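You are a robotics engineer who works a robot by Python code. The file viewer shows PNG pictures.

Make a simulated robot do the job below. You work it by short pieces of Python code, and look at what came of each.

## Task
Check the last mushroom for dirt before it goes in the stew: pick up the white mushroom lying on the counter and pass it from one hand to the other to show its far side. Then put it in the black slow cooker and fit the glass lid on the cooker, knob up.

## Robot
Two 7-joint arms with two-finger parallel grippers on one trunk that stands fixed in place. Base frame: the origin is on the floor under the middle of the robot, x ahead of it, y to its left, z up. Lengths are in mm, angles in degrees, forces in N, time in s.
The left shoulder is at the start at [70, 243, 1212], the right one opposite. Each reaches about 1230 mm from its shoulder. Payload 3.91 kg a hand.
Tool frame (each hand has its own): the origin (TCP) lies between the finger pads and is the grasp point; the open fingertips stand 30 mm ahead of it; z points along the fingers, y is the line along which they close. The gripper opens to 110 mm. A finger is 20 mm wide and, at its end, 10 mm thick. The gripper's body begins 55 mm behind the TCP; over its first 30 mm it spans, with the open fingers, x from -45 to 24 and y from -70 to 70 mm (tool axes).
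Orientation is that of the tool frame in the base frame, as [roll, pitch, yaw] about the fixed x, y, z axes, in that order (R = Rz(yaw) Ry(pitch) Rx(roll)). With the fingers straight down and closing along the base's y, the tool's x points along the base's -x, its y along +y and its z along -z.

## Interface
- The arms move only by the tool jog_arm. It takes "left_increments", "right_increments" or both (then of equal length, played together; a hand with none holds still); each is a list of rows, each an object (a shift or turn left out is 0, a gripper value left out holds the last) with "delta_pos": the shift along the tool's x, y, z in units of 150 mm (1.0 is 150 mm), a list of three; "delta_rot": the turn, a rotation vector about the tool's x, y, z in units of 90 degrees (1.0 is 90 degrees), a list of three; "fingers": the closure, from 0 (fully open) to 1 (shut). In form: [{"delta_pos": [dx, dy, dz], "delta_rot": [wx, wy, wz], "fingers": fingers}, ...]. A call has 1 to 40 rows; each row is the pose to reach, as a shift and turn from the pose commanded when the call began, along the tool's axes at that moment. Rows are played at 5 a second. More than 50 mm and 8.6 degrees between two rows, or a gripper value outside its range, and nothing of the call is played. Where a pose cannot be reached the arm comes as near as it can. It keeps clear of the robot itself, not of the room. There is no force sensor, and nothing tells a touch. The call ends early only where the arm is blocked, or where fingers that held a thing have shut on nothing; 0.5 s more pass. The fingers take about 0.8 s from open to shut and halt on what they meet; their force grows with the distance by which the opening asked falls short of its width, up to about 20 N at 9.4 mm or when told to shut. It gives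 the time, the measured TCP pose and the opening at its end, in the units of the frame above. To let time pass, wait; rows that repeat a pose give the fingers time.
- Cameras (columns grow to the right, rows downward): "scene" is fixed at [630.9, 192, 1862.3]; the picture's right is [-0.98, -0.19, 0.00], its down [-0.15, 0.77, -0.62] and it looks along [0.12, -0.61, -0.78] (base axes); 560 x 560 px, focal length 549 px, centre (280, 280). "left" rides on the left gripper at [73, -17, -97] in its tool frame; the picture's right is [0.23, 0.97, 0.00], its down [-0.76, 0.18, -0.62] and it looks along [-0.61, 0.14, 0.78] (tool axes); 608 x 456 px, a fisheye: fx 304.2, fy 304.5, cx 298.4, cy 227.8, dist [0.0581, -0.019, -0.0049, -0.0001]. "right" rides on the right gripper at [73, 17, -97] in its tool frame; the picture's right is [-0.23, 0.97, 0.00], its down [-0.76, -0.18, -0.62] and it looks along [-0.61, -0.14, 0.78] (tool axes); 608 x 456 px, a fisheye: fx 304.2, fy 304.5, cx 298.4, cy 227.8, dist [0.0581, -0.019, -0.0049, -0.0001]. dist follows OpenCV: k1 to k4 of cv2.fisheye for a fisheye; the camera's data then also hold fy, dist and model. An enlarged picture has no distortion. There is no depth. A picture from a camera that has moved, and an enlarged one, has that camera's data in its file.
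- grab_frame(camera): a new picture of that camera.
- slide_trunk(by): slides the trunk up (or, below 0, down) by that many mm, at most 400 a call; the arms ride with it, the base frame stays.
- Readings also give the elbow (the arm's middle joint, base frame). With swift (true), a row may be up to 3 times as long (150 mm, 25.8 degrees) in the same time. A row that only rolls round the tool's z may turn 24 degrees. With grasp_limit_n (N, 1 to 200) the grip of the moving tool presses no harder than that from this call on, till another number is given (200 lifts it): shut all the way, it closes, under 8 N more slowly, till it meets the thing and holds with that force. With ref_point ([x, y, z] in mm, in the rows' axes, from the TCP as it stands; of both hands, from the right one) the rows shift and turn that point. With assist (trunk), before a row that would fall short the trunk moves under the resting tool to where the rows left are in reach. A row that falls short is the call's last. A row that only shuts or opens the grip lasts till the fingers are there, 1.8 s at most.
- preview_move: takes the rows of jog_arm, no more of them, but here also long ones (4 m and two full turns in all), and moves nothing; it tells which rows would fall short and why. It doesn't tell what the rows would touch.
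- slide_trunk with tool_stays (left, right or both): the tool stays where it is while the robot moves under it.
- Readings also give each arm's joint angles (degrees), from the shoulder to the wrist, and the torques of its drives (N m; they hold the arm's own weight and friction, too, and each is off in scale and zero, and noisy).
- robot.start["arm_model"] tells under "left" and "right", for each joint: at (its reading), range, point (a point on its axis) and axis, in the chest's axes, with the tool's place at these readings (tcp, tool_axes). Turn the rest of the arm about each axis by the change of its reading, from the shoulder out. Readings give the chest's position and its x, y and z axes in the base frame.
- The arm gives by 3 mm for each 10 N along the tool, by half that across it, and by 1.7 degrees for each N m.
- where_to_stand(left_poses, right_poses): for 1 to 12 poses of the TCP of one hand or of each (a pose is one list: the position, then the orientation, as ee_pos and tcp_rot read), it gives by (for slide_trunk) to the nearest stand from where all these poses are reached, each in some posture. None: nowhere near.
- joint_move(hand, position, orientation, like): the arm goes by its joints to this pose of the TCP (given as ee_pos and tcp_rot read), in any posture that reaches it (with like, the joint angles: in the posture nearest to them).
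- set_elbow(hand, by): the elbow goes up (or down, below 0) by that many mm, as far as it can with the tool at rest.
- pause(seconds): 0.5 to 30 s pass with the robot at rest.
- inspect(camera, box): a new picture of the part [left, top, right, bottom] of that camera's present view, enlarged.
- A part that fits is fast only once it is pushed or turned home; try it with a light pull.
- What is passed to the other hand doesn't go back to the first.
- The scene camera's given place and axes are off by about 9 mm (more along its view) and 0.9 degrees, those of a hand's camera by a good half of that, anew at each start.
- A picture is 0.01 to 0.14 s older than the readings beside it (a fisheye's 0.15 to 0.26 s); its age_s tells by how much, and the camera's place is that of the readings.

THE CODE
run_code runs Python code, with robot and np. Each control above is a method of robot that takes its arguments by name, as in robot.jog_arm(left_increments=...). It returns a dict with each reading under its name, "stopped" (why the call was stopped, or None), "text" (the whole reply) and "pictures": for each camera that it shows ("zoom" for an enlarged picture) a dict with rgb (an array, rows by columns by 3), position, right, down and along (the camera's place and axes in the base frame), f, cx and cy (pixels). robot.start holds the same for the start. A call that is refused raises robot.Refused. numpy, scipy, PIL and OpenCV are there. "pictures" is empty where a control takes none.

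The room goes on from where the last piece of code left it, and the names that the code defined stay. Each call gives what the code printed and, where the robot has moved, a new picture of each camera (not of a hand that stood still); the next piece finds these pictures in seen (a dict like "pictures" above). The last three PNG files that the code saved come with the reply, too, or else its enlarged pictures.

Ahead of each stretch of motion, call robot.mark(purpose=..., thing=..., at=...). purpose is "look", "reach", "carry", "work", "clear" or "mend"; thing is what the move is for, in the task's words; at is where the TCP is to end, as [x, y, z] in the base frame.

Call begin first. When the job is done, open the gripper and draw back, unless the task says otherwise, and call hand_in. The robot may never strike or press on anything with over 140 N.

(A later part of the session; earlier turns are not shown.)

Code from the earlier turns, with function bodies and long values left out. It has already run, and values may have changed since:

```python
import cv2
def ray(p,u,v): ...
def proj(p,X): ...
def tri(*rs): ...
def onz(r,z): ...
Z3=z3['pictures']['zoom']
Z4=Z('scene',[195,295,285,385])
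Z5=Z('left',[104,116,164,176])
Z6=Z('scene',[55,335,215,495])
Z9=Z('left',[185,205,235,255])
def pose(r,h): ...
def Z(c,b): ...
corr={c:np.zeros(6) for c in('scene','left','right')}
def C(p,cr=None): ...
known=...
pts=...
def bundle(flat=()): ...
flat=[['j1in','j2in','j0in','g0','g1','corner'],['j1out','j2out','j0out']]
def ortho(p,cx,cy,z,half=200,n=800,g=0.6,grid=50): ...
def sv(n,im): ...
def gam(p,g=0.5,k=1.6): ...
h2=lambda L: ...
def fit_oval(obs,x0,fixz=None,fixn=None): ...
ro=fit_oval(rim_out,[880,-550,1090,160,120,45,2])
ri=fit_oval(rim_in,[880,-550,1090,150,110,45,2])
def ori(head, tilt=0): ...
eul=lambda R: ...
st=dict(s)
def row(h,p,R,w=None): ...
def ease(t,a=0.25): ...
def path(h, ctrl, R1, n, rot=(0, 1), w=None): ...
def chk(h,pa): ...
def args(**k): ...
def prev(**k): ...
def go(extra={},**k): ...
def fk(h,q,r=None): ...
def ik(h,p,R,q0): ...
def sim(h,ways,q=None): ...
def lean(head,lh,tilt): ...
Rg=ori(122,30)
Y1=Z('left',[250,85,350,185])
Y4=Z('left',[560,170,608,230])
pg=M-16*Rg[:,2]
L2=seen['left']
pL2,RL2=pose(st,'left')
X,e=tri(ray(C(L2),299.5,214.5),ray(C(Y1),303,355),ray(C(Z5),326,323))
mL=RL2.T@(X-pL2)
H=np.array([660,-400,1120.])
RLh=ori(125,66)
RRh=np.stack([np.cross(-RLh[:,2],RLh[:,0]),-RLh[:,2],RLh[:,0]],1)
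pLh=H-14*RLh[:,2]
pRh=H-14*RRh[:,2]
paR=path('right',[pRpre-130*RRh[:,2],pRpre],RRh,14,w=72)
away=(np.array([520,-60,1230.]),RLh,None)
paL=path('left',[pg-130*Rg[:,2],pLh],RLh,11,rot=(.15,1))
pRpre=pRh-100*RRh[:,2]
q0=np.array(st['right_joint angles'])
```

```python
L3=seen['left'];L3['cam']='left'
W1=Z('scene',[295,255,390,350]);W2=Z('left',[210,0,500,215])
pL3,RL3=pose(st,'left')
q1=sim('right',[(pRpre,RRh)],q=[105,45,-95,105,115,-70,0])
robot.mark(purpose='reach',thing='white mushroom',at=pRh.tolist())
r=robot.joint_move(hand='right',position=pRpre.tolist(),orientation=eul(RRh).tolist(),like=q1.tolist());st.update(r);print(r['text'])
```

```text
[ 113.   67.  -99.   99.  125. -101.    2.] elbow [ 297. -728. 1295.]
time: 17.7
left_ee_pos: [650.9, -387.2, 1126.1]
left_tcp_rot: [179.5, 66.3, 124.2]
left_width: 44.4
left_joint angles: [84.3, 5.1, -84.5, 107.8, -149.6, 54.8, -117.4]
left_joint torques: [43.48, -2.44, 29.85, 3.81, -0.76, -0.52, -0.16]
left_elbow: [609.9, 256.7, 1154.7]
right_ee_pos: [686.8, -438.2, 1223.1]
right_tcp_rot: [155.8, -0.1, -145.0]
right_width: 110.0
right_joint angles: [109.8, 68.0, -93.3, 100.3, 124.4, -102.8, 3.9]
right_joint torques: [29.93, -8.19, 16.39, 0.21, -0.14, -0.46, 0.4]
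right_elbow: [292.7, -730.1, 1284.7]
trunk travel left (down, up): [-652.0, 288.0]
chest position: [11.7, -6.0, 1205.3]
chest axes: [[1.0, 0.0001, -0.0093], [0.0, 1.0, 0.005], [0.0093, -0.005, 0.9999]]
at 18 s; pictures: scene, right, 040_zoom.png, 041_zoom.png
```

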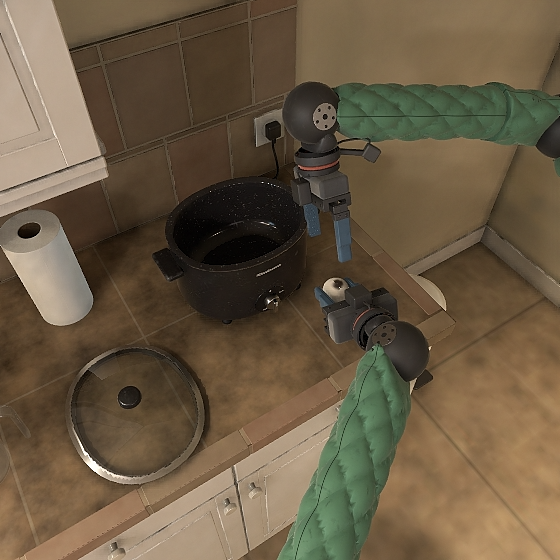

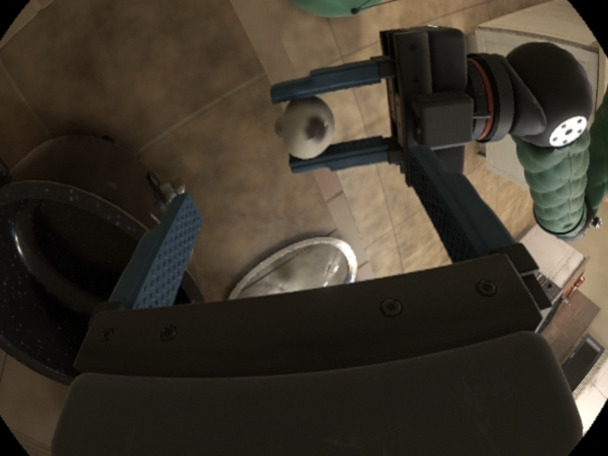

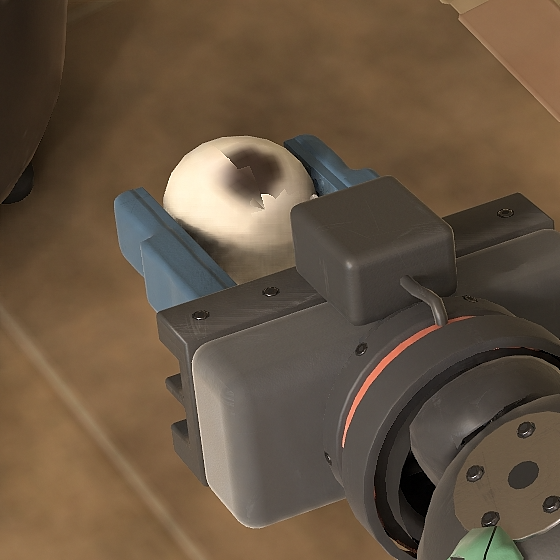

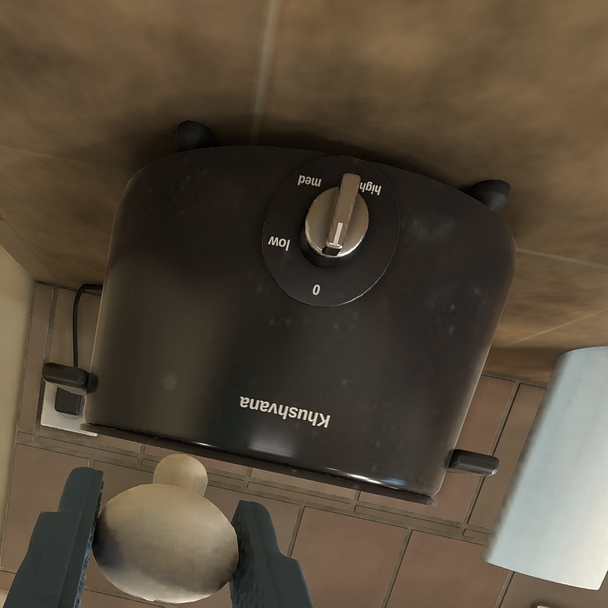

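```python
R1=seen['right'];R1['cam']='right'
W3=Z('right',[255,65,375,185]);W4=Z('left',[235,145,365,275]);W5=Z('scene',[280,130,400,310])
pL4,RL4=pose(st,'left');pR4,RR4=pose(st,'right')
for t in ([10,22.2,30],[-10,22.2,30],[10,-22.2,30],[-10,-22.2,30],[0,0,14]):print(t,proj(C(W3),pL4+RL4@t),proj(C(W1),pL3+RL3@t),proj(C(W4),pL4+RL4@t))
```

```text
[10, 22.2, 30] [[183.093 439.681]] [[156.599 240.667]] [[522.009 192.698]]
[-10, 22.2, 30] [[180.642 488.829]] [[149.236 182.905]] [[467.724 333.735]]
[10, -22.2, 30] [[115.552 176.336]] [[290.432 197.102]] [[126.2  111.18]]
[-10, -22.2, 30] [[107.298 210.886]] [[284.479 139.55 ]] [[100.097 264.076]]
[0, 0, 14] [[246.307 314.185]] [[243.874 212.928]] [[308.237 311.135]]
at 18 s; pictures: 044_zoom.png, 045_zoom.png, 046_zoom.png
```

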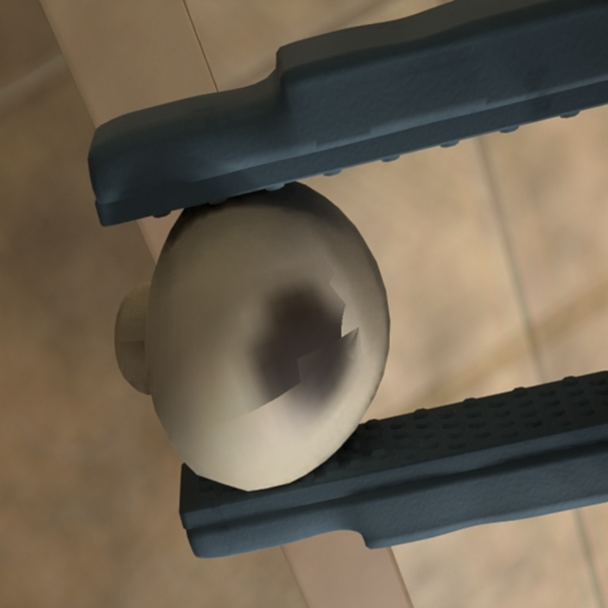

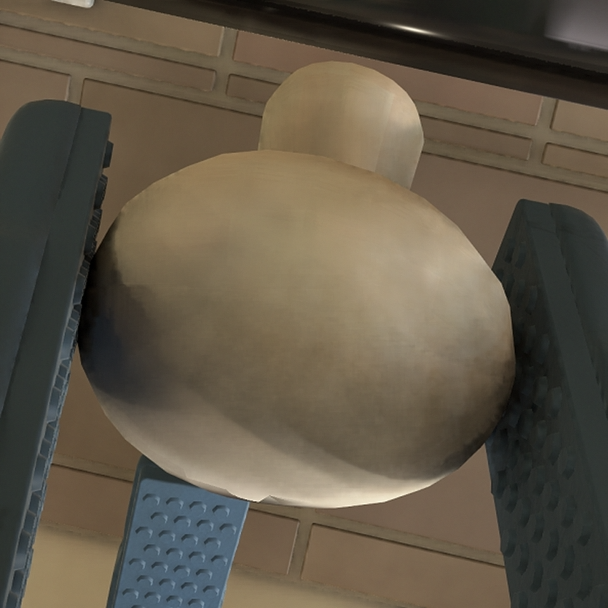

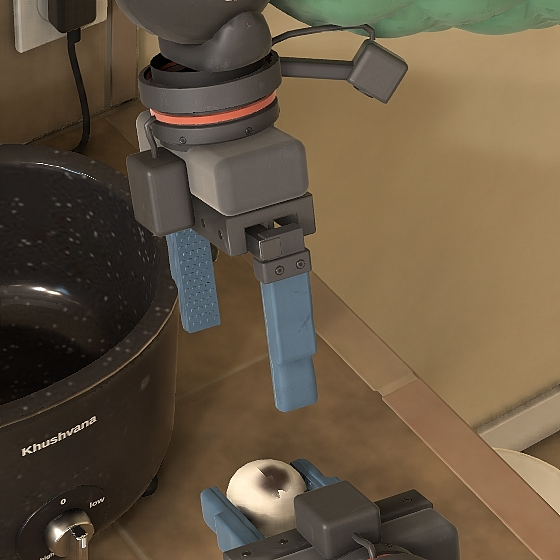

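```python
known+=[(W3,181,464,pL4+RL4@[10,23.7,30],6),(W3,179,514,pL4+RL4@[-10,23.7,30],6),(W3,101,227,pL4+RL4@[-10,-23.7,30],6),
(W5,187,332,pR4+RR4@[-10,-55,30],2),(W5,221,325,pR4+RR4@[10,-55,30],2),(W1,143,187,pL3+RL3@[-10,23.7,30],4),(W1,285,140,pL3+RL3@[-10,-23.7,30],4)]
pts['K'].append((W2,329,421));pts['a'].append((W2,241,402))
pts['spike2']=[(W3,358,328),(W1,264,208),(W4,267,496)]
pts['m2']=[(W3,268,336),(W4,297,330),(W1,241,214)]
P=bundle(flat)
print('spike',RL4.T@(P['spike2']-pL4),'centre',RL4.T@(P['m2']-pL4))
print('dark',RL4.T@(tri(ray(C(W3),300,345),ray(C(W1),252,172))[0]-pL4))
print('stem',RL4.T@(tri(ray(C(W3),160,335),ray(C(W4),342,135))[0]-pL4))
print(P['m2'],H, RR4.T@(P['m2']-pR4))
```

```text
k [-2.7  6.5] k [-2.2  5.1] k [6.7 8.4] k [7.4 8.4] k [-2.  -5.4] k [-3.3 -1.9] k [-12.8  -7.9] k [-14.5  -2.5] k [-0.8  0.4] k [ 0.2 -4.5] k [  5.1 -10.2] k [  5.1 -10.6] k [  5.4 -17.3] k [2.5 3.3] k [0.8 0.5] k [-1.3 -1.5] k [ 1.3 -0.8] 
 notch [ 834.7 -375.9  956.9] [-4.3  0.2] [1.5 1.3] [-1.1 -0.1]
 mush [ 836.3 -377.2  934.9] [-7.2 -2.7] [ 2.5 -1.1] [-0.9  0.3]
 K [ 812.2 -449.6 1060.4] [0.2 0.1] [-1.2 -0.3] [0.6 0.6] [ 0.6 -0.8]
 a [ 776.  -487.3 1059.7] [ 0.  -2.4] [-0.5 -1.8] [1.1 1.5] [ 0.8 -1.4]
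 j1in [ 788.  -201.7  916.8] [-2.   0.4] [0.9 2.1] [0.3 0.5] [1.2 2.1] [-1.7 -1.2]
 j1out [ 762.1 -176.8  916.3] [1.2 0.7] [-0.6  0.6] [ 0.3 -0.2]
 j2in [927.3 -60.9 917.3] [1.  0.3] [1.6 0.6] [-2.  -0.4]
 j2out [903.3 -36.1 916.5] [1.1 1.7] [-0.8  0.7] [ 0.1 -0.3]
 j0in [ 645.9 -343.4  916.6] [-0.2  0. ] [ 0.1 -0. ]
 j0out [ 620.8 -318.5  916.7] [ 0.6 -0.3] [-0.4  0.2]
 g0 [ 622.  -371.3  916.3] [ 0.2 -1.3] [0.5 1.5]
 g1 [ 837.2 -154.9  916.5] [1.4 1.4] [-0.5  0.1] [0.4 0.9]
 sockbr [ 866.  -940.2 1018.2] [0.1 0.3] [-0.   0.1]
 sockbl [ 924.5 -881.4 1017.2] [0.9 2.5] [-0.2  0.6]
 socktr [ 868.2 -941.4 1101.5] [-0.1 -0.5] [ 0.  -0.1]
 corner [ 844.6 -970.9  916.7] [0.8 1. ] [-0.1  0.3]
 knob [ 988.4 -194.8  969.1] [0.2 0.9] [-0.6  0.3]
 dknob [ 807.7 -134.9  643.5] [-1.5 -1.8] [ 0.7 -0.6]
 spike2 [ 652.2 -389.6 1138.5] [-2.8 -4.8] [-2.6 -7.3] [3.3 2.2]
 m2 [ 658.  -396.3 1123.1] [-5.9 -9. ] [6.2 4.5] [-0.6 -2. ]
 {'scene': array([ 2.192, -7.147, -7.211,  0.27 , -0.778, -1.366]), 'left': array([  0.911,  -2.812, -12.386,  -0.026,  -0.081,  -0.111]), 'right': array([-1.366,  2.063, -2.437,  0.161,  0.01 , -0.099])} 89.23659843903866
spike [-12.471  -0.296  -2.515] centre [-1.911  0.688 11.742]
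dark [-17.823  -1.304   5.851]
stem [12.154  2.278 29.666]
[ 658.025 -396.278 1123.133] [ 660. -400. 1120.] [ -0.649   5.398 112.024]
at 18 s; pictures: none, as the robot has not moved
```

```python
m2=pts.pop('m2');pts.pop('spike2')
known=known[:10]+[(p,u,v,X,sg*3) for p,u,v,X,sg in known[10:]]
import io,contextlib
with contextlib.redirect_stdout(io.StringIO()):P=bundle(flat)
print(corr,P['g1'],P['knob'])
im=np.full((700,700,3),255,np.uint8)
f=lambda X:(int(350+(X[2]-15)*8),int(350+X[0]*8))
for x in range(-40,41,10):
    for z in range(-20,51,10):cv2.drawMarker(im,f([x,0,z]),(0,0,0),cv2.MARKER_CROSS,12 if x==0 and z==0 else 4)
for p,(pp,RRr),capp,stem in [(Z4,(pL2,RL2),[(280,212),(283,350)],(288,355)),(Z5,(pL2,RL2),[(255,375),(395,263)],(416,274)),(Y1,(pL2,RL2),[(325,191),(285,519)],(348,139)),(W4,(pL4,RL4),[(335,157),(262,502)],(352,62)),(W3,(pL4,RL4),[(147,345),(389,325)],(115,345)),(W1,(pL3,RL3),[(218,138)],None)]:
    for uv,col in [(c,(0,0,255)) for c in capp]+([(stem,(255,0,0))] if stem else []):
        o,d=ray(C(p),*uv);o=RRr.T@(o-pp);d=RRr.T@d;t=-o@d
        cv2.line(im,f(o+d*(t-70)),f(o+d*(t+70)),col,1)
sv('a',im)
o,d=ray(C(W3),268,336);o=RR4.T@(o-pR4);d=RR4.T@d
for z in(110,113,116):print(o+d*(z-o[2])/d[2])
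for uv in[(179,514),(101,227)]:
    o,d=ray(C(W3),*uv);o=RR4.T@(o-pR4);d=RR4.T@d;print(o+d*(104-o[2])/d[2])
print(RR4.T@(pL4+RL4@[-10,0,30]-pR4))
for uv in[(144,457),(249,503),(137,475),(229,606),(108,606)]:
    o,d=ray(C(W4),*uv);o=RR4.T@(o-pR4);d=RR4.T@d;print('R finger from left cam',o+d*(-55-o[1])/d[1])
```

```text
{'scene': array([ 2.338, -6.472, -6.473,  0.333, -0.798, -1.339]), 'left': array([  0.389,  -3.574, -11.698,  -0.117,  -0.148,  -0.057]), 'right': array([-1.019,  2.692, -1.148,  0.126,  0.01 , -0.165])} [ 837.638 -155.724  916.629] [ 989.033 -195.923  968.674]
[ -2.785   6.086 110.   ]
[ -3.843   5.94  113.   ]
[ -4.901   5.793 116.   ]
[-26.598 -14.174 104.   ]
[ 20.396 -14.147 104.   ]
[  0.159 -12.786 103.781]
R finger from left cam [ 10.93  -55.     36.676]
R finger from left cam [ -8.712 -55.     30.027]
R finger from left cam [ 11.481 -55.     32.26 ]
R finger from left cam [-10.335 -55.      2.901]
R finger from left cam [ 11.872 -55.     -2.215]
at 18 s; pictures: a.png
```

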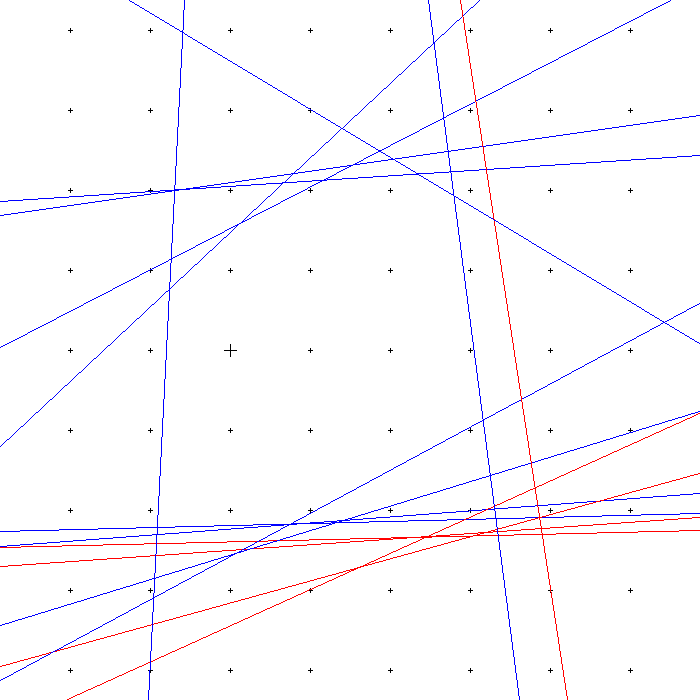

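```python
tgt=RR4.T@(pL4+RL4@[-7,0,14.3]-pR4);tgt[0]=-2.7;print(tgt)
pRh=pR4+RR4@tgt
paR=path('right',[pRh-60*RRh[:,2],pRh],RRh,8,w=68)
robot.mark(purpose='reach',thing='white mushroom',at=pRh.tolist())
r=go(right=paR+[(pRh,RRh,0)],extra={'grasp_limit_n':9})
V1=Z('right',[220,130,390,300]);V2=Z('left',[215,125,385,295])
```

```text
[ -2.7     2.887 106.917]
time: 21.8
left_ee_pos: [651.0, -387.0, 1126.0]
left_tcp_rot: [179.6, 66.2, 124.3]
left_width: 44.5
left_joint angles: [84.2, 5.1, -84.6, 107.8, -149.6, 54.8, -117.4]
left_joint torques: [44.14, -2.83, 30.32, 4.0, -0.8, -0.48, -0.14]
left_elbow: [609.9, 256.7, 1154.7]
right_ee_pos: [660.3, -398.1, 1127.3]
right_tcp_rot: [156.0, 0.0, -145.0]
right_width: 43.5
right_joint angles: [104.0, 70.0, -95.7, 108.8, 120.4, -93.3, 5.7]
right_joint torques: [28.45, -4.45, 18.23, 0.3, 0.12, -0.28, 0.56]
right_elbow: [283.6, -736.6, 1255.0]
right joints allow a turn about the tool's z of: [170.0, -180.0]
trunk travel left (down, up): [-652.0, 288.0]
chest position: [11.6, -5.9, 1205.8]
chest axes: [[1.0, 0.0, -0.0092], [0.0, 1.0, 0.0049], [0.0092, -0.0049, 0.9999]]
at 22 s; pictures: scene, right, 048_zoom.png, 049_zoom.png
```

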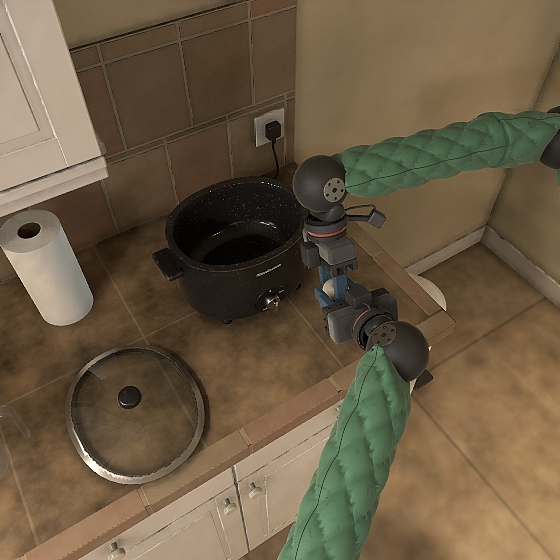

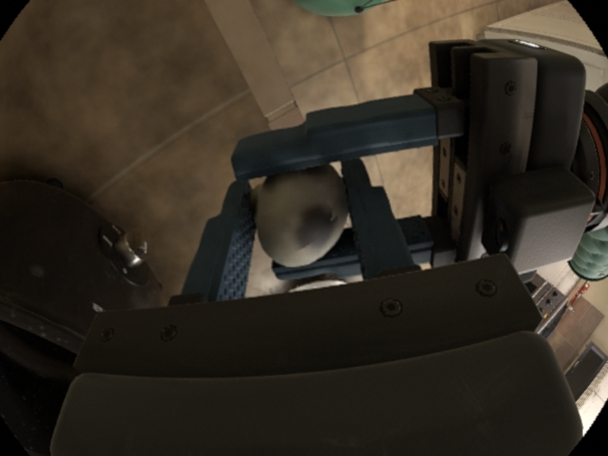

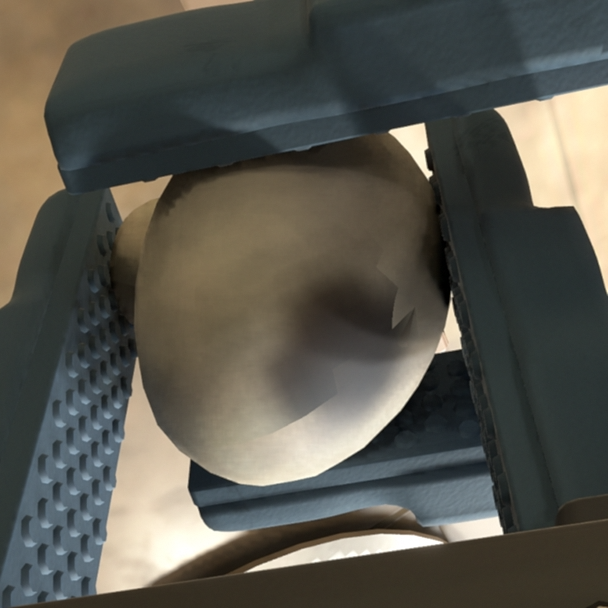

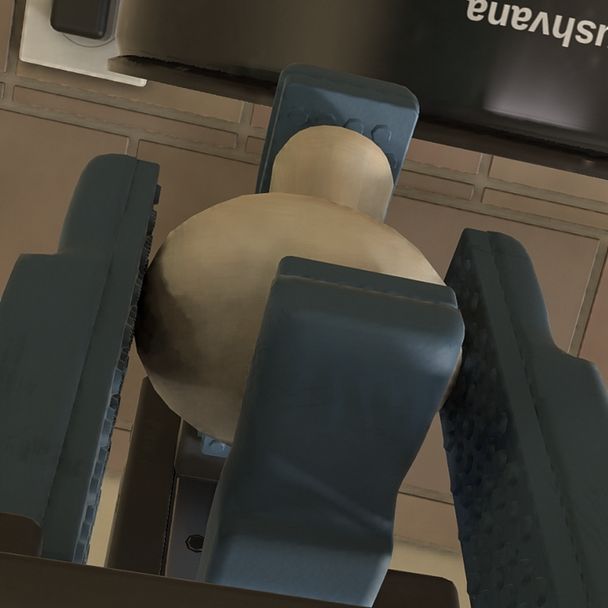

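```python
pL5,RL5=pose(st,'left')
park=pL5-215*RL5[:,2]
paL=[(pL5,RL5,85)]+path('left',[park],RL5,8,w=85)
chk('left',paL);t=robot.preview_move(**args(left=paL))['text'];print(t)
if 'every row' in t:
    robot.mark(purpose='clear',thing='white mushroom',at=park.tolist())
    r=go(left=paL)
    V3=Z('right',[220,130,390,300]);V4=Z('scene',[290,240,380,330])
```

```text
left max step 35.8 0.0
every row is in reach
time: 24.5
left_ee_pos: [537.7, -226.5, 1214.7]
left_tcp_rot: [179.6, 66.2, 124.5]
left_width: 84.6
left_joint angles: [89.5, 19.2, -77.7, 132.4, -141.3, 66.0, -113.0]
left_joint torques: [39.51, -1.37, 25.49, 0.44, -0.69, -0.5, -0.22]
left_elbow: [591.7, 385.4, 1211.1]
right_ee_pos: [660.5, -398.0, 1126.9]
right_tcp_rot: [155.9, 0.0, -145.0]
right_width: 43.5
right_joint angles: [103.9, 70.1, -95.7, 108.6, 120.4, -93.3, 5.5]
right_joint torques: [28.24, -5.07, 17.65, 0.34, -0.16, -0.14, 0.49]
right_elbow: [281.5, -738.5, 1258.7]
left joints allow a turn about the tool's z of: [120.0, -180.0]
trunk travel left (down, up): [-652.0, 288.0]
chest position: [10.1, -3.6, 1206.6]
chest axes: [[1.0, 0.0, -0.0088], [0.0, 1.0, 0.0037], [0.0088, -0.0037, 1.0]]
at 24 s; pictures: scene, left, 053_zoom.png, 054_zoom.png
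```

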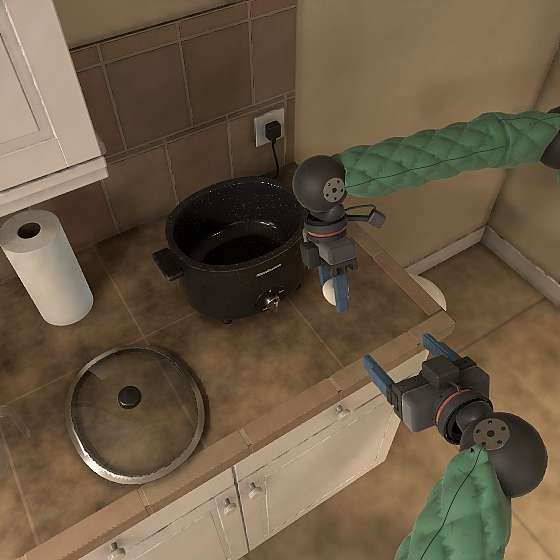

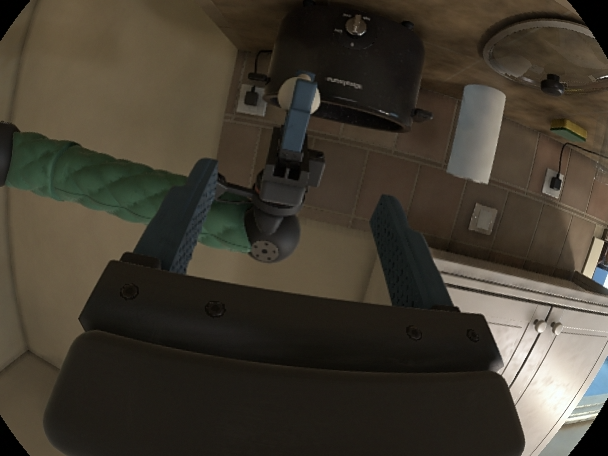

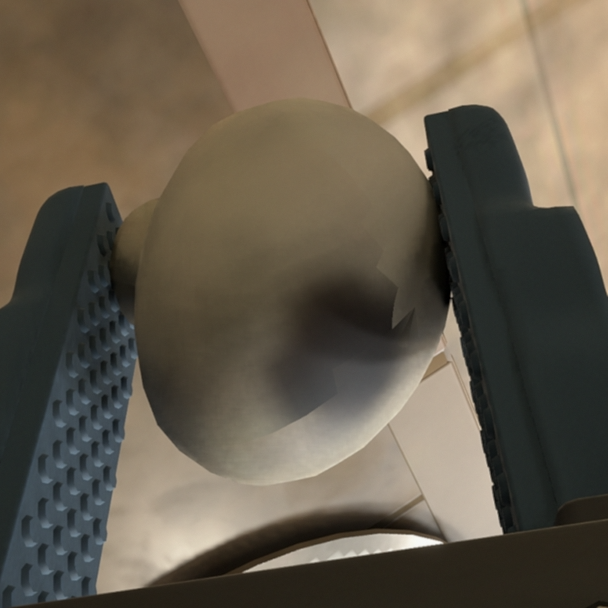

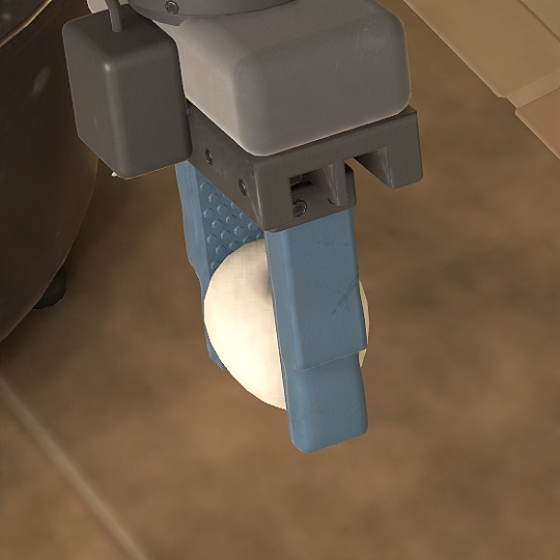

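```python
L5=seen['left'];L5['cam']='left'
F1=Z('scene',[195,195,295,295])
def hp(im,s1=1.2,s2=5):
    g=im.astype(np.float32).mean(2);return np.clip(cv2.GaussianBlur(g,(0,0),s1)-cv2.GaussianBlur(g,(0,0),s2),-6,12)
def sweep(a,b,cx,cy,half,zs,m=8):
    out=[]
    for z in zs:
        A=hp(ortho(a,cx,cy,z,half=half,n=half*4,grid=0));B=hp(ortho(b,cx,cy,z,half=half,n=half*4,grid=0))
        c=cv2.matchTemplate(A,B[m:-m,m:-m],cv2.TM_CCOEFF_NORMED);i,j=np.unravel_index(c.argmax(),c.shape)
        out.append((z,round(float(c.max()),2),(i-m)/2,(j-m)/2))
    return out
for o in sweep(F1,Z3,900,-590,34,range(920,990,3)):print(o)
sv('a',np.hstack([ortho(F1,890,-570,945,half=100,n=600,g=.45),ortho(Z3,890,-570,945,half=100,n=600,g=.45)]))
pR5,RR5=pose(st,'right')
for uv in[(408,66),(386,103),(366,40),(351,79)]:
    o,d=ray(C(W5),*uv);o=RR4.T@(o-pR4);d=RR4.T@d;print('cam corner',o+d*(20-o[1])/d[1])
```

```text
(920, 0.03, np.float64(4.0), np.float64(4.0))
(923, 0.06, np.float64(4.0), np.float64(2.5))
(926, 0.07, np.float64(2.5), np.float64(0.0))
(929, 0.06, np.float64(1.0), np.float64(-3.0))
(932, 0.04, np.float64(4.0), np.float64(4.0))
(935, 0.05, np.float64(-1.0), np.float64(-1.0))
(938, 0.07, np.float64(-2.5), np.float64(-3.5))
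(941, 0.07, np.float64(0.0), np.float64(-4.0))
(944, 0.05, np.float64(-4.0), np.float64(1.5))
(947, 0.05, np.float64(-4.0), np.float64(0.0))
(950, 0.04, np.float64(4.0), np.float64(-4.0))
(953, 0.08, np.float64(-1.5), np.float64(4.0))
(956, 0.15, np.float64(-1.5), np.float64(4.0))
(959, 0.17, np.float64(-3.0), np.float64(1.5))
(962, 0.18, np.float64(-4.0), np.float64(-0.5))
(965, 0.78, np.float64(2.0), np.float64(4.0))
(968, 0.89, np.float64(0.5), np.float64(2.0))
(971, 0.88, np.float64(-1.5), np.float64(-0.5))
(974, 0.87, np.float64(-3.5), np.float64(-3.5))
(977, 0.33, np.float64(-4.0), np.float64(-4.0))
(980, 0.28, np.float64(-3.0), np.float64(-4.0))
(983, 0.26, np.float64(-1.5), np.float64(-4.0))
(986, 0.2, np.float64(-0.5), np.float64(-4.0))
(989, 0.12, np.float64(0.0), np.float64(-4.0))
cam corner [  96.863   20.    -113.82 ]
cam corner [ 83.155  20.    -98.239]
cam corner [  74.876   20.    -132.22 ]
cam corner [  64.993   20.    -115.058]
at 24 s; pictures: a.png
```

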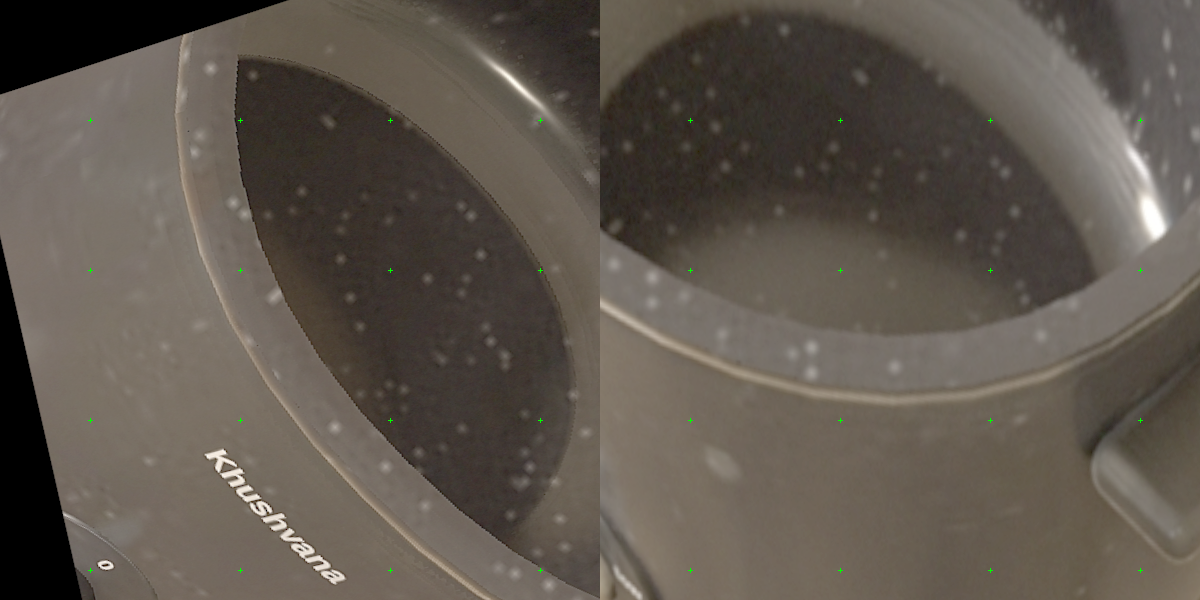

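```python
def oval(o,n=180):
    t=np.linspace(0,2*np.pi,n,endpoint=False);x=o[3]*np.sign(np.cos(t))*abs(np.cos(t))**(2/o[6]);y=o[4]*np.sign(np.sin(t))*abs(np.sin(t))**(2/o[6]);c,s_=np.cos(np.radians(o[5])),np.sin(np.radians(o[5]))
    return np.stack([o[0]+c*x-s_*y,o[1]+s_*x+c*y,np.full(n,o[2])],1)
boxes=[([-24,-55,-55],[24,55,30]),([-48,-70,-200],[48,70,-55]),([40,0,-140],[100,36,-90])]
def clear(pa,obs):
    out=[]
    for p,R,_ in pa:
        l=(obs-p)@R;out.append(min(np.linalg.norm(np.maximum(0,np.maximum(np.array(a)-l,l-np.array(b))),axis=1).min() for a,b in boxes))
    return np.round(out)
rimpts=np.vstack([oval(ro),oval(ri)])
pin=np.array([884,-549,1004.]);Rin=ori(225)
paR=path('right',[[690,-418,1200],[884,-549,1250],[884,-549,1210],[884,-549,1150],pin],Rin,17,rot=(0,.6))
chk('right',paR);cl=clear(paR,rimpts);print(cl);print(np.array([a[0] for a in paR]).round())
t=robot.preview_move(**args(right=paR))['text'];print(t)
if 'every row' in t and cl.min()>15:
    robot.mark(purpose='carry',thing='white mushroom',at=pin.tolist())
    r=go(right=paR)
    V5=Z('right',[190,100,420,300])
```

```text
right max step 36.4 3.4
[79. 86. 76. 59. 55. 68. 82. 88. 82. 67. 51. 48. 45. 26. 26. 26. 26.]
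[[ 662. -399. 1131.]
 [ 669. -404. 1141.]
 [ 682. -412. 1155.]
 [ 703. -427. 1171.]
 [ 730. -445. 1186.]
 [ 759. -464. 1197.]
 [ 788. -484. 1205.]
 [ 818. -505. 1208.]
 [ 848. -525. 1202.]
 [ 871. -540. 1179.]
 [ 880. -547. 1145.]
 [ 883. -548. 1109.]
 [ 884. -549. 1073.]
 [ 884. -549. 1043.]
 [ 884. -549. 1021.]
 [ 884. -549. 1008.]
 [ 884. -549. 1004.]]
every row is in reach
time: 28.3
left_ee_pos: [538.0, -226.1, 1214.3]
left_tcp_rot: [179.5, 66.2, 124.3]
left_width: 84.6
left_joint angles: [89.6, 19.2, -77.7, 132.6, -141.4, 66.2, -113.0]
left_joint torques: [38.36, -1.17, 25.77, 0.65, -0.83, -0.5, -0.23]
left_elbow: [591.7, 385.4, 1211.1]
right_ee_pos: [884.8, -551.0, 1006.0]
right_tcp_rot: [-179.6, 0.2, -135.1]
right_width: 43.5
right_joint angles: [96.8, 57.4, -100.5, 77.6, 94.0, -85.4, -25.2]
right_joint torques: [40.43, -1.1, 17.42, 0.33, -0.56, -0.27, 0.58]
right_elbow: [390.8, -676.7, 1238.7]
right joints allow a turn about the tool's z of: [200.0, -140.0]
trunk travel left (down, up): [-652.0, 288.0]
chest position: [13.1, -5.2, 1206.5]
chest axes: [[1.0, 0.0, -0.0099], [0.0, 1.0, 0.0037], [0.0099, -0.0037, 0.9999]]
at 28 s; pictures: scene, right, 059_zoom.png
```

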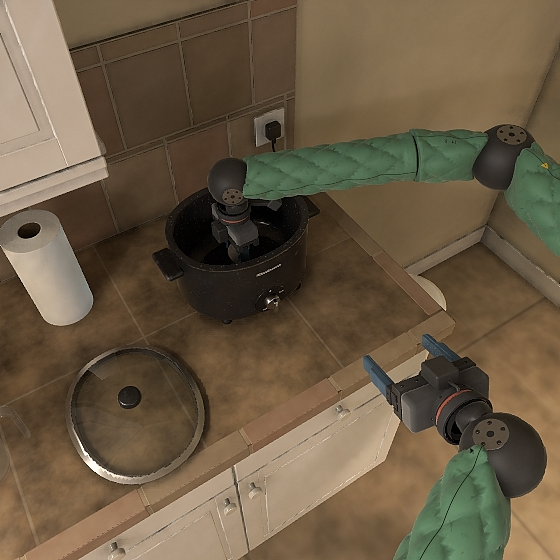

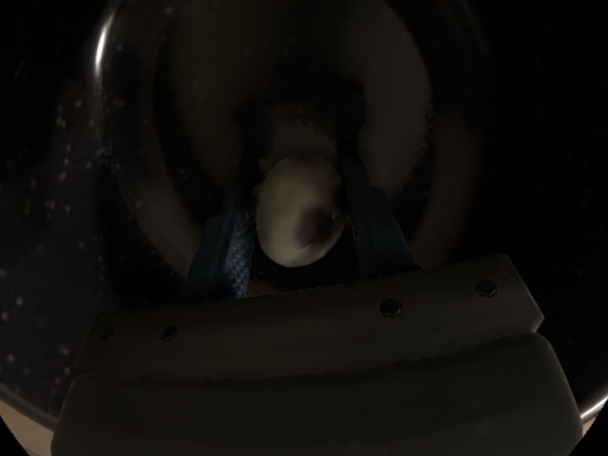

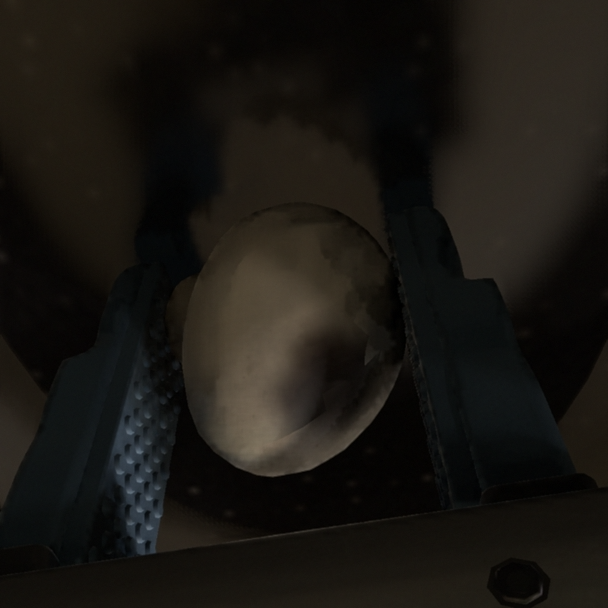

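```python
G1=Z('left',[530,62,580,108]);G2=Z('left',[360,235,480,330]);G3=Z('scene',[50,120,130,200])
kc=np.array([990,-195.6])
def atdist(p,u,v,off):
    o,d=ray(C(p),u,v);D=np.linalg.norm(kc-o[:2])+off;return o+d*D/np.linalg.norm(d[:2])
print('top centre',atdist(Y4,413,432,0),'stem base',atdist(Y4,318,170,-13),'disc low',atdist(Y4,360,243,-19),'disc side',atdist(Y4,99,370,0),'stem side',atdist(Y4,169,243,0))
print(tri(ray(C(Y4),413,432),ray(C(Z9),314,326),ray(C(Z6),259,210)))
```

```text
top centre [ 989.934 -195.183  978.641] stem base [ 976.857 -195.771  949.013] disc low [ 970.847 -196.208  962.219] disc side [ 992.465 -216.286  963.062] stem side [ 991.538 -206.813  947.387]
(array([ 987.304, -195.371,  979.274]), [0.4, 0.7, 0.4])
at 28 s; pictures: 061_zoom.png, 062_zoom.png, 063_zoom.png
```

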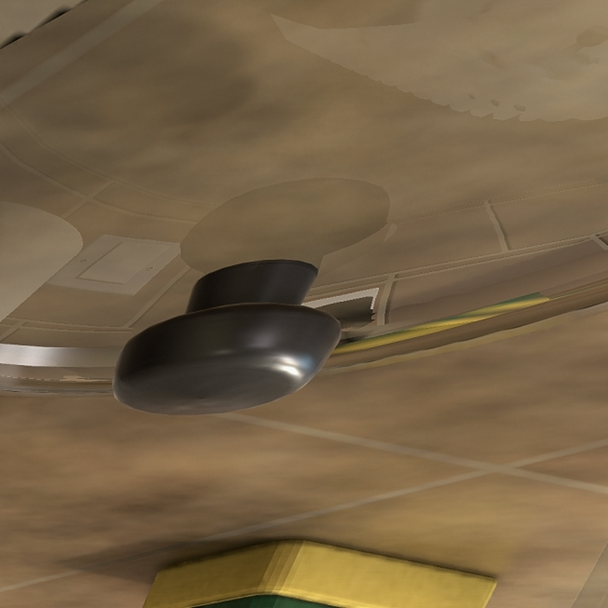

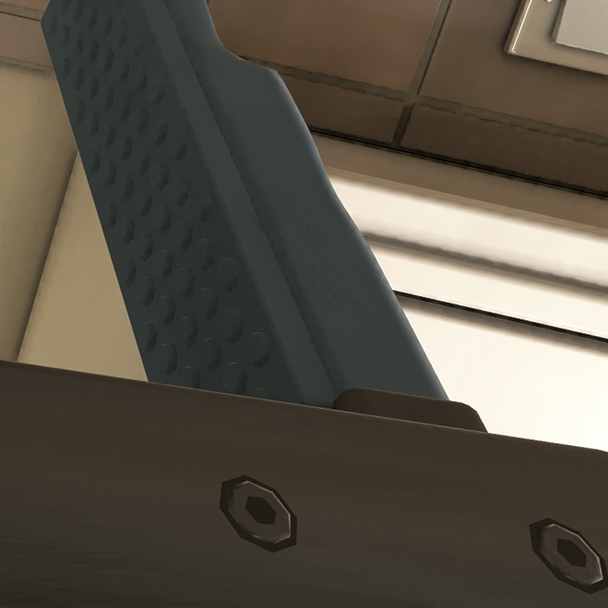

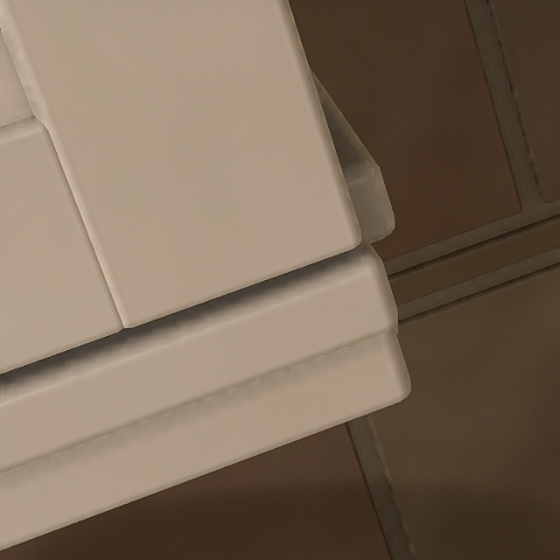

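```python
def planehit(p,a,b,r):
    o,d1=ray(C(p),*a);_,d2=ray(C(p),*b);n=np.cross(d1,d2);return r[0]+r[1]*((o-r[0])@n)/(r[1]@n)
uw=lambda X:np.array([(X[0]+X[1])/2**.5,(X[0]-X[1])/2**.5,X[2]])
xy=lambda u,w,z:np.array([(u+w)/2**.5,(u-w)/2**.5,z])
c1=planehit(G2,(330,175),(608,232),ray(C(G3),408,398));c2=planehit(G2,(395,294),(608,343),ray(C(G3),360,246));print(c1,uw(c1),c2,uw(c2))
cab=np.array([xy(u,980,z) for u in range(445,900,10) for z in range(1300,1700,20)]+[xy(445,w,z) for w in range(980,1290,10) for z in range(1300,1700,20)])
def wristclear(pa): return np.round([np.linalg.norm(cab-(p-190*R[:,2]),axis=1).min()-50 for p,R,_ in pa])
p0,R0_=pose(st,'right')
pl=np.array([989,-195.5,984.]);Rl=ori(225)
paR=path('right',[p0+[0,0,140],p0+[0,0,200],[900,-420,1230],[989,-195.5,1230],pl+[0,0,85]],Rl,19,w=78)
chk('right',paR);print(clear(paR,rimpts),clear(paR,cab),wristclear(paR));print(np.array([a[0] for a in paR]).round())
prev(right=paR+[(pl,Rl,78),(pl+[-30,0,200],Rl,0),(np.array([879,-554,1200.]),ori(132),0),(np.array([879,-554,1150.]),ori(132),0)])
```

```text
[1019.764 -379.746 1323.027] [ 452.561  989.603 1323.027] [1015.35  -373.004 1369.751] [ 454.207  981.715 1369.751]
right max step 40.5 0.0
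[ 25.  25.  26.  46.  45.  42.  55.  71.  79.  82.  83.  97. 119. 144.
 165. 166. 163. 161. 160.] [185. 179. 171. 162. 155. 141. 116.  85.  51.  15.   3.  21.  38.  53.
  65.  70.  73.  77.  79.] [182. 177. 169. 161. 153. 139. 115.  84.  55.  33.  29.  41.  59.  74.
  85.  90.  94.  97.  98.]
[[ 885. -551. 1010.]
 [ 885. -551. 1023.]
 [ 885. -551. 1044.]
 [ 885. -549. 1074.]
 [ 886. -543. 1112.]
 [ 889. -527. 1149.]
 [ 895. -498. 1176.]
 [ 904. -462. 1192.]
 [ 914. -424. 1201.]
 [ 925. -385. 1203.]
 [ 937. -346. 1201.]
 [ 949. -308. 1193.]
 [ 961. -272. 1180.]
 [ 973. -239. 1160.]
 [ 982. -214. 1133.]
 [ 987. -201. 1107.]
 [ 989. -197. 1086.]
 [ 989. -196. 1073.]
 [ 989. -196. 1069.]]
right max step 367.7 93.0
every row is in reach
at 28 s; pictures: scene
```

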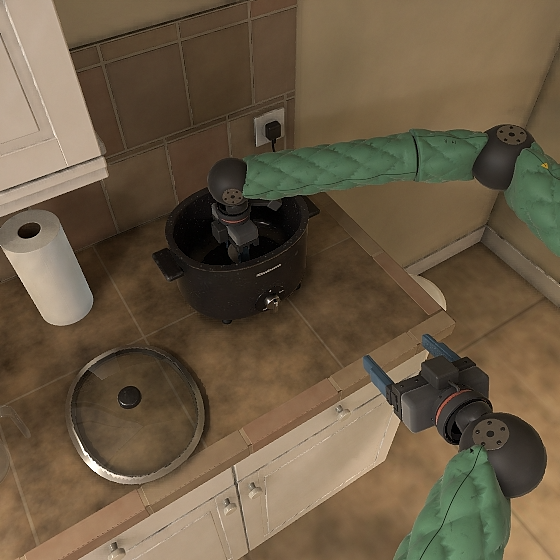

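```python
pd=p0+[0,0,-4]
pup=np.array([868,-525,1175.])
up=path('right',[p0+[0,0,90],p0+[0,0,130],pup],Rin,7,w=78)
paR=[(pd,Rin,None),(pd,Rin,78)]+up
chk('right',paR);print(clear(paR,rimpts))
robot.mark(purpose='clear',thing='white mushroom',at=pup.tolist())
r=go(right=paR)
U1=Z('scene',[145,160,325,340])
```

```text
right max step 33.4 0.5
[24. 24. 25. 26. 46. 47. 44. 53. 58.]
time: 30.7
left_ee_pos: [539.5, -225.6, 1214.1]
left_tcp_rot: [179.5, 66.1, 124.3]
left_width: 84.6
left_joint angles: [89.6, 19.2, -77.7, 132.5, -141.3, 66.1, -113.0]
left_joint torques: [39.04, -1.53, 25.81, 1.14, -0.77, -0.39, -0.14]
left_elbow: [591.7, 385.4, 1211.1]
right_ee_pos: [869.1, -524.0, 1173.1]
right_tcp_rot: [179.8, 0.0, -134.9]
right_width: 77.5
right_joint angles: [106.9, 56.5, -97.5, 79.0, 97.4, -98.0, -22.6]
right_joint torques: [40.29, -5.32, 16.24, 0.84, -0.39, -0.44, 0.43]
right_elbow: [384.9, -673.0, 1296.9]
right joints allow a turn about the tool's z of: [190.0, -140.0]
trunk travel left (down, up): [-652.0, 288.0]
chest position: [13.1, -5.0, 1206.0]
chest axes: [[1.0, 0.0, -0.0099], [0.0, 1.0, 0.0036], [0.0099, -0.0036, 0.9999]]
at 31 s; pictures: scene, right, 067_zoom.png
```

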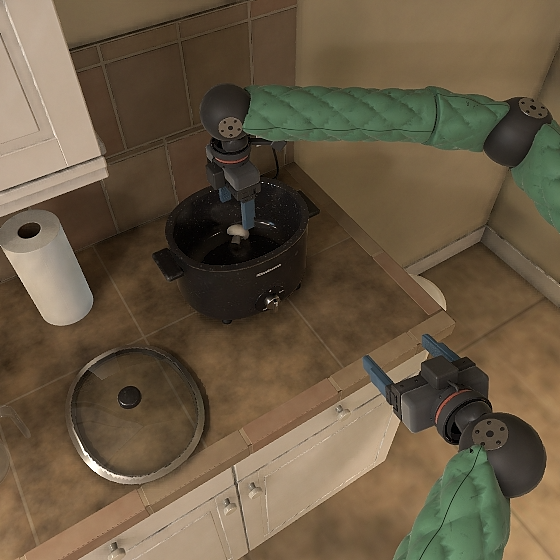

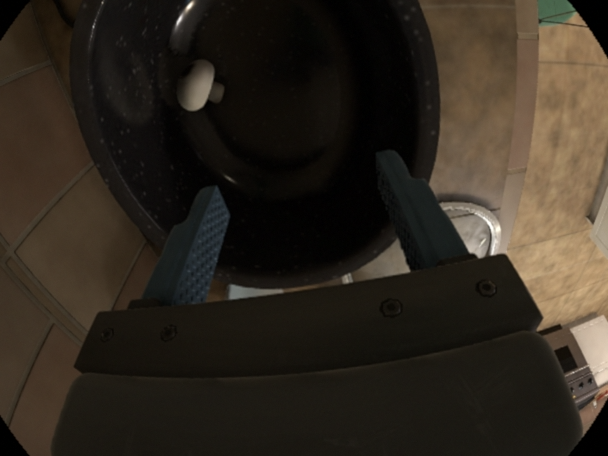

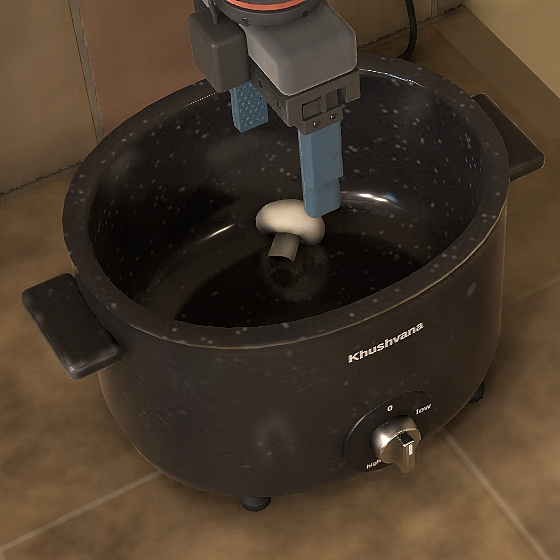

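```python
R6=seen['right'];R6['cam']='right';pR6,RR6=pose(st,'right');w6=st['right_width']
U2=Z('right',[55,0,255,270]);U3=Z('right',[340,0,520,180]);U4=Z('right',[205,170,405,300])
paR=path('right',[[835,-400,1195],[940,-215,1170],[989,-195.5,1140],pl+[0,0,85]],Rl,13,w=78)
chk('right',paR);c=[clear(paR,rimpts),clear(paR,cab),wristclear(paR)];print(*c,sep='\n')
t=robot.preview_move(**args(right=paR))['text'];print(t)
if 'every row' in t and min(x.min() for x in c)>25:
    robot.mark(purpose='reach',thing='glass lid',at=pl.tolist())
    r=go(right=paR)
sv('a',gam(U2,.45,1.5));sv('b',gam(U3,.45,1.5));sv('c',gam(U4,.45,1.5))
```

```text
right max step 42.6 0.0
[ 55.  56.  58.  59.  58.  57.  75. 105. 138. 164. 165. 161. 160.]
[150. 138. 116.  83.  50.  38.  52.  64.  72.  74.  73.  76.  79.]
[148. 137. 119.  97.  80.  71.  73.  84.  92.  95.  94.  97.  98.]
every row is in reach
time: 36.1
left_ee_pos: [538.8, -226.8, 1213.8]
left_tcp_rot: [179.4, 66.2, 124.3]
left_width: 84.6
left_joint angles: [89.7, 18.7, -77.8, 132.4, -141.4, 66.4, -112.9]
left_joint torques: [38.93, -1.02, 25.68, 0.85, -0.92, -0.41, -0.13]
left_elbow: [593.3, 380.4, 1211.8]
right_ee_pos: [989.6, -194.4, 1069.8]
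right_tcp_rot: [179.9, -0.2, -135.1]
right_width: 77.5
right_joint angles: [98.4, 28.4, -98.1, 66.6, 98.0, -88.9, -7.4]
right_joint torques: [50.41, 1.68, 15.73, -1.27, -0.59, -0.42, 0.63]
right_elbow: [560.0, -466.8, 1273.4]
right joints allow a turn about the tool's z of: [180.0, -160.0]
trunk travel left (down, up): [-652.0, 288.0]
chest position: [14.3, -2.2, 1205.2]
chest axes: [[0.9999, 0.0, -0.0111], [0.0, 1.0, 0.0015], [0.0111, -0.0015, 0.9999]]
at 36 s; pictures: scene, right, a.png, b.png, c.png
```

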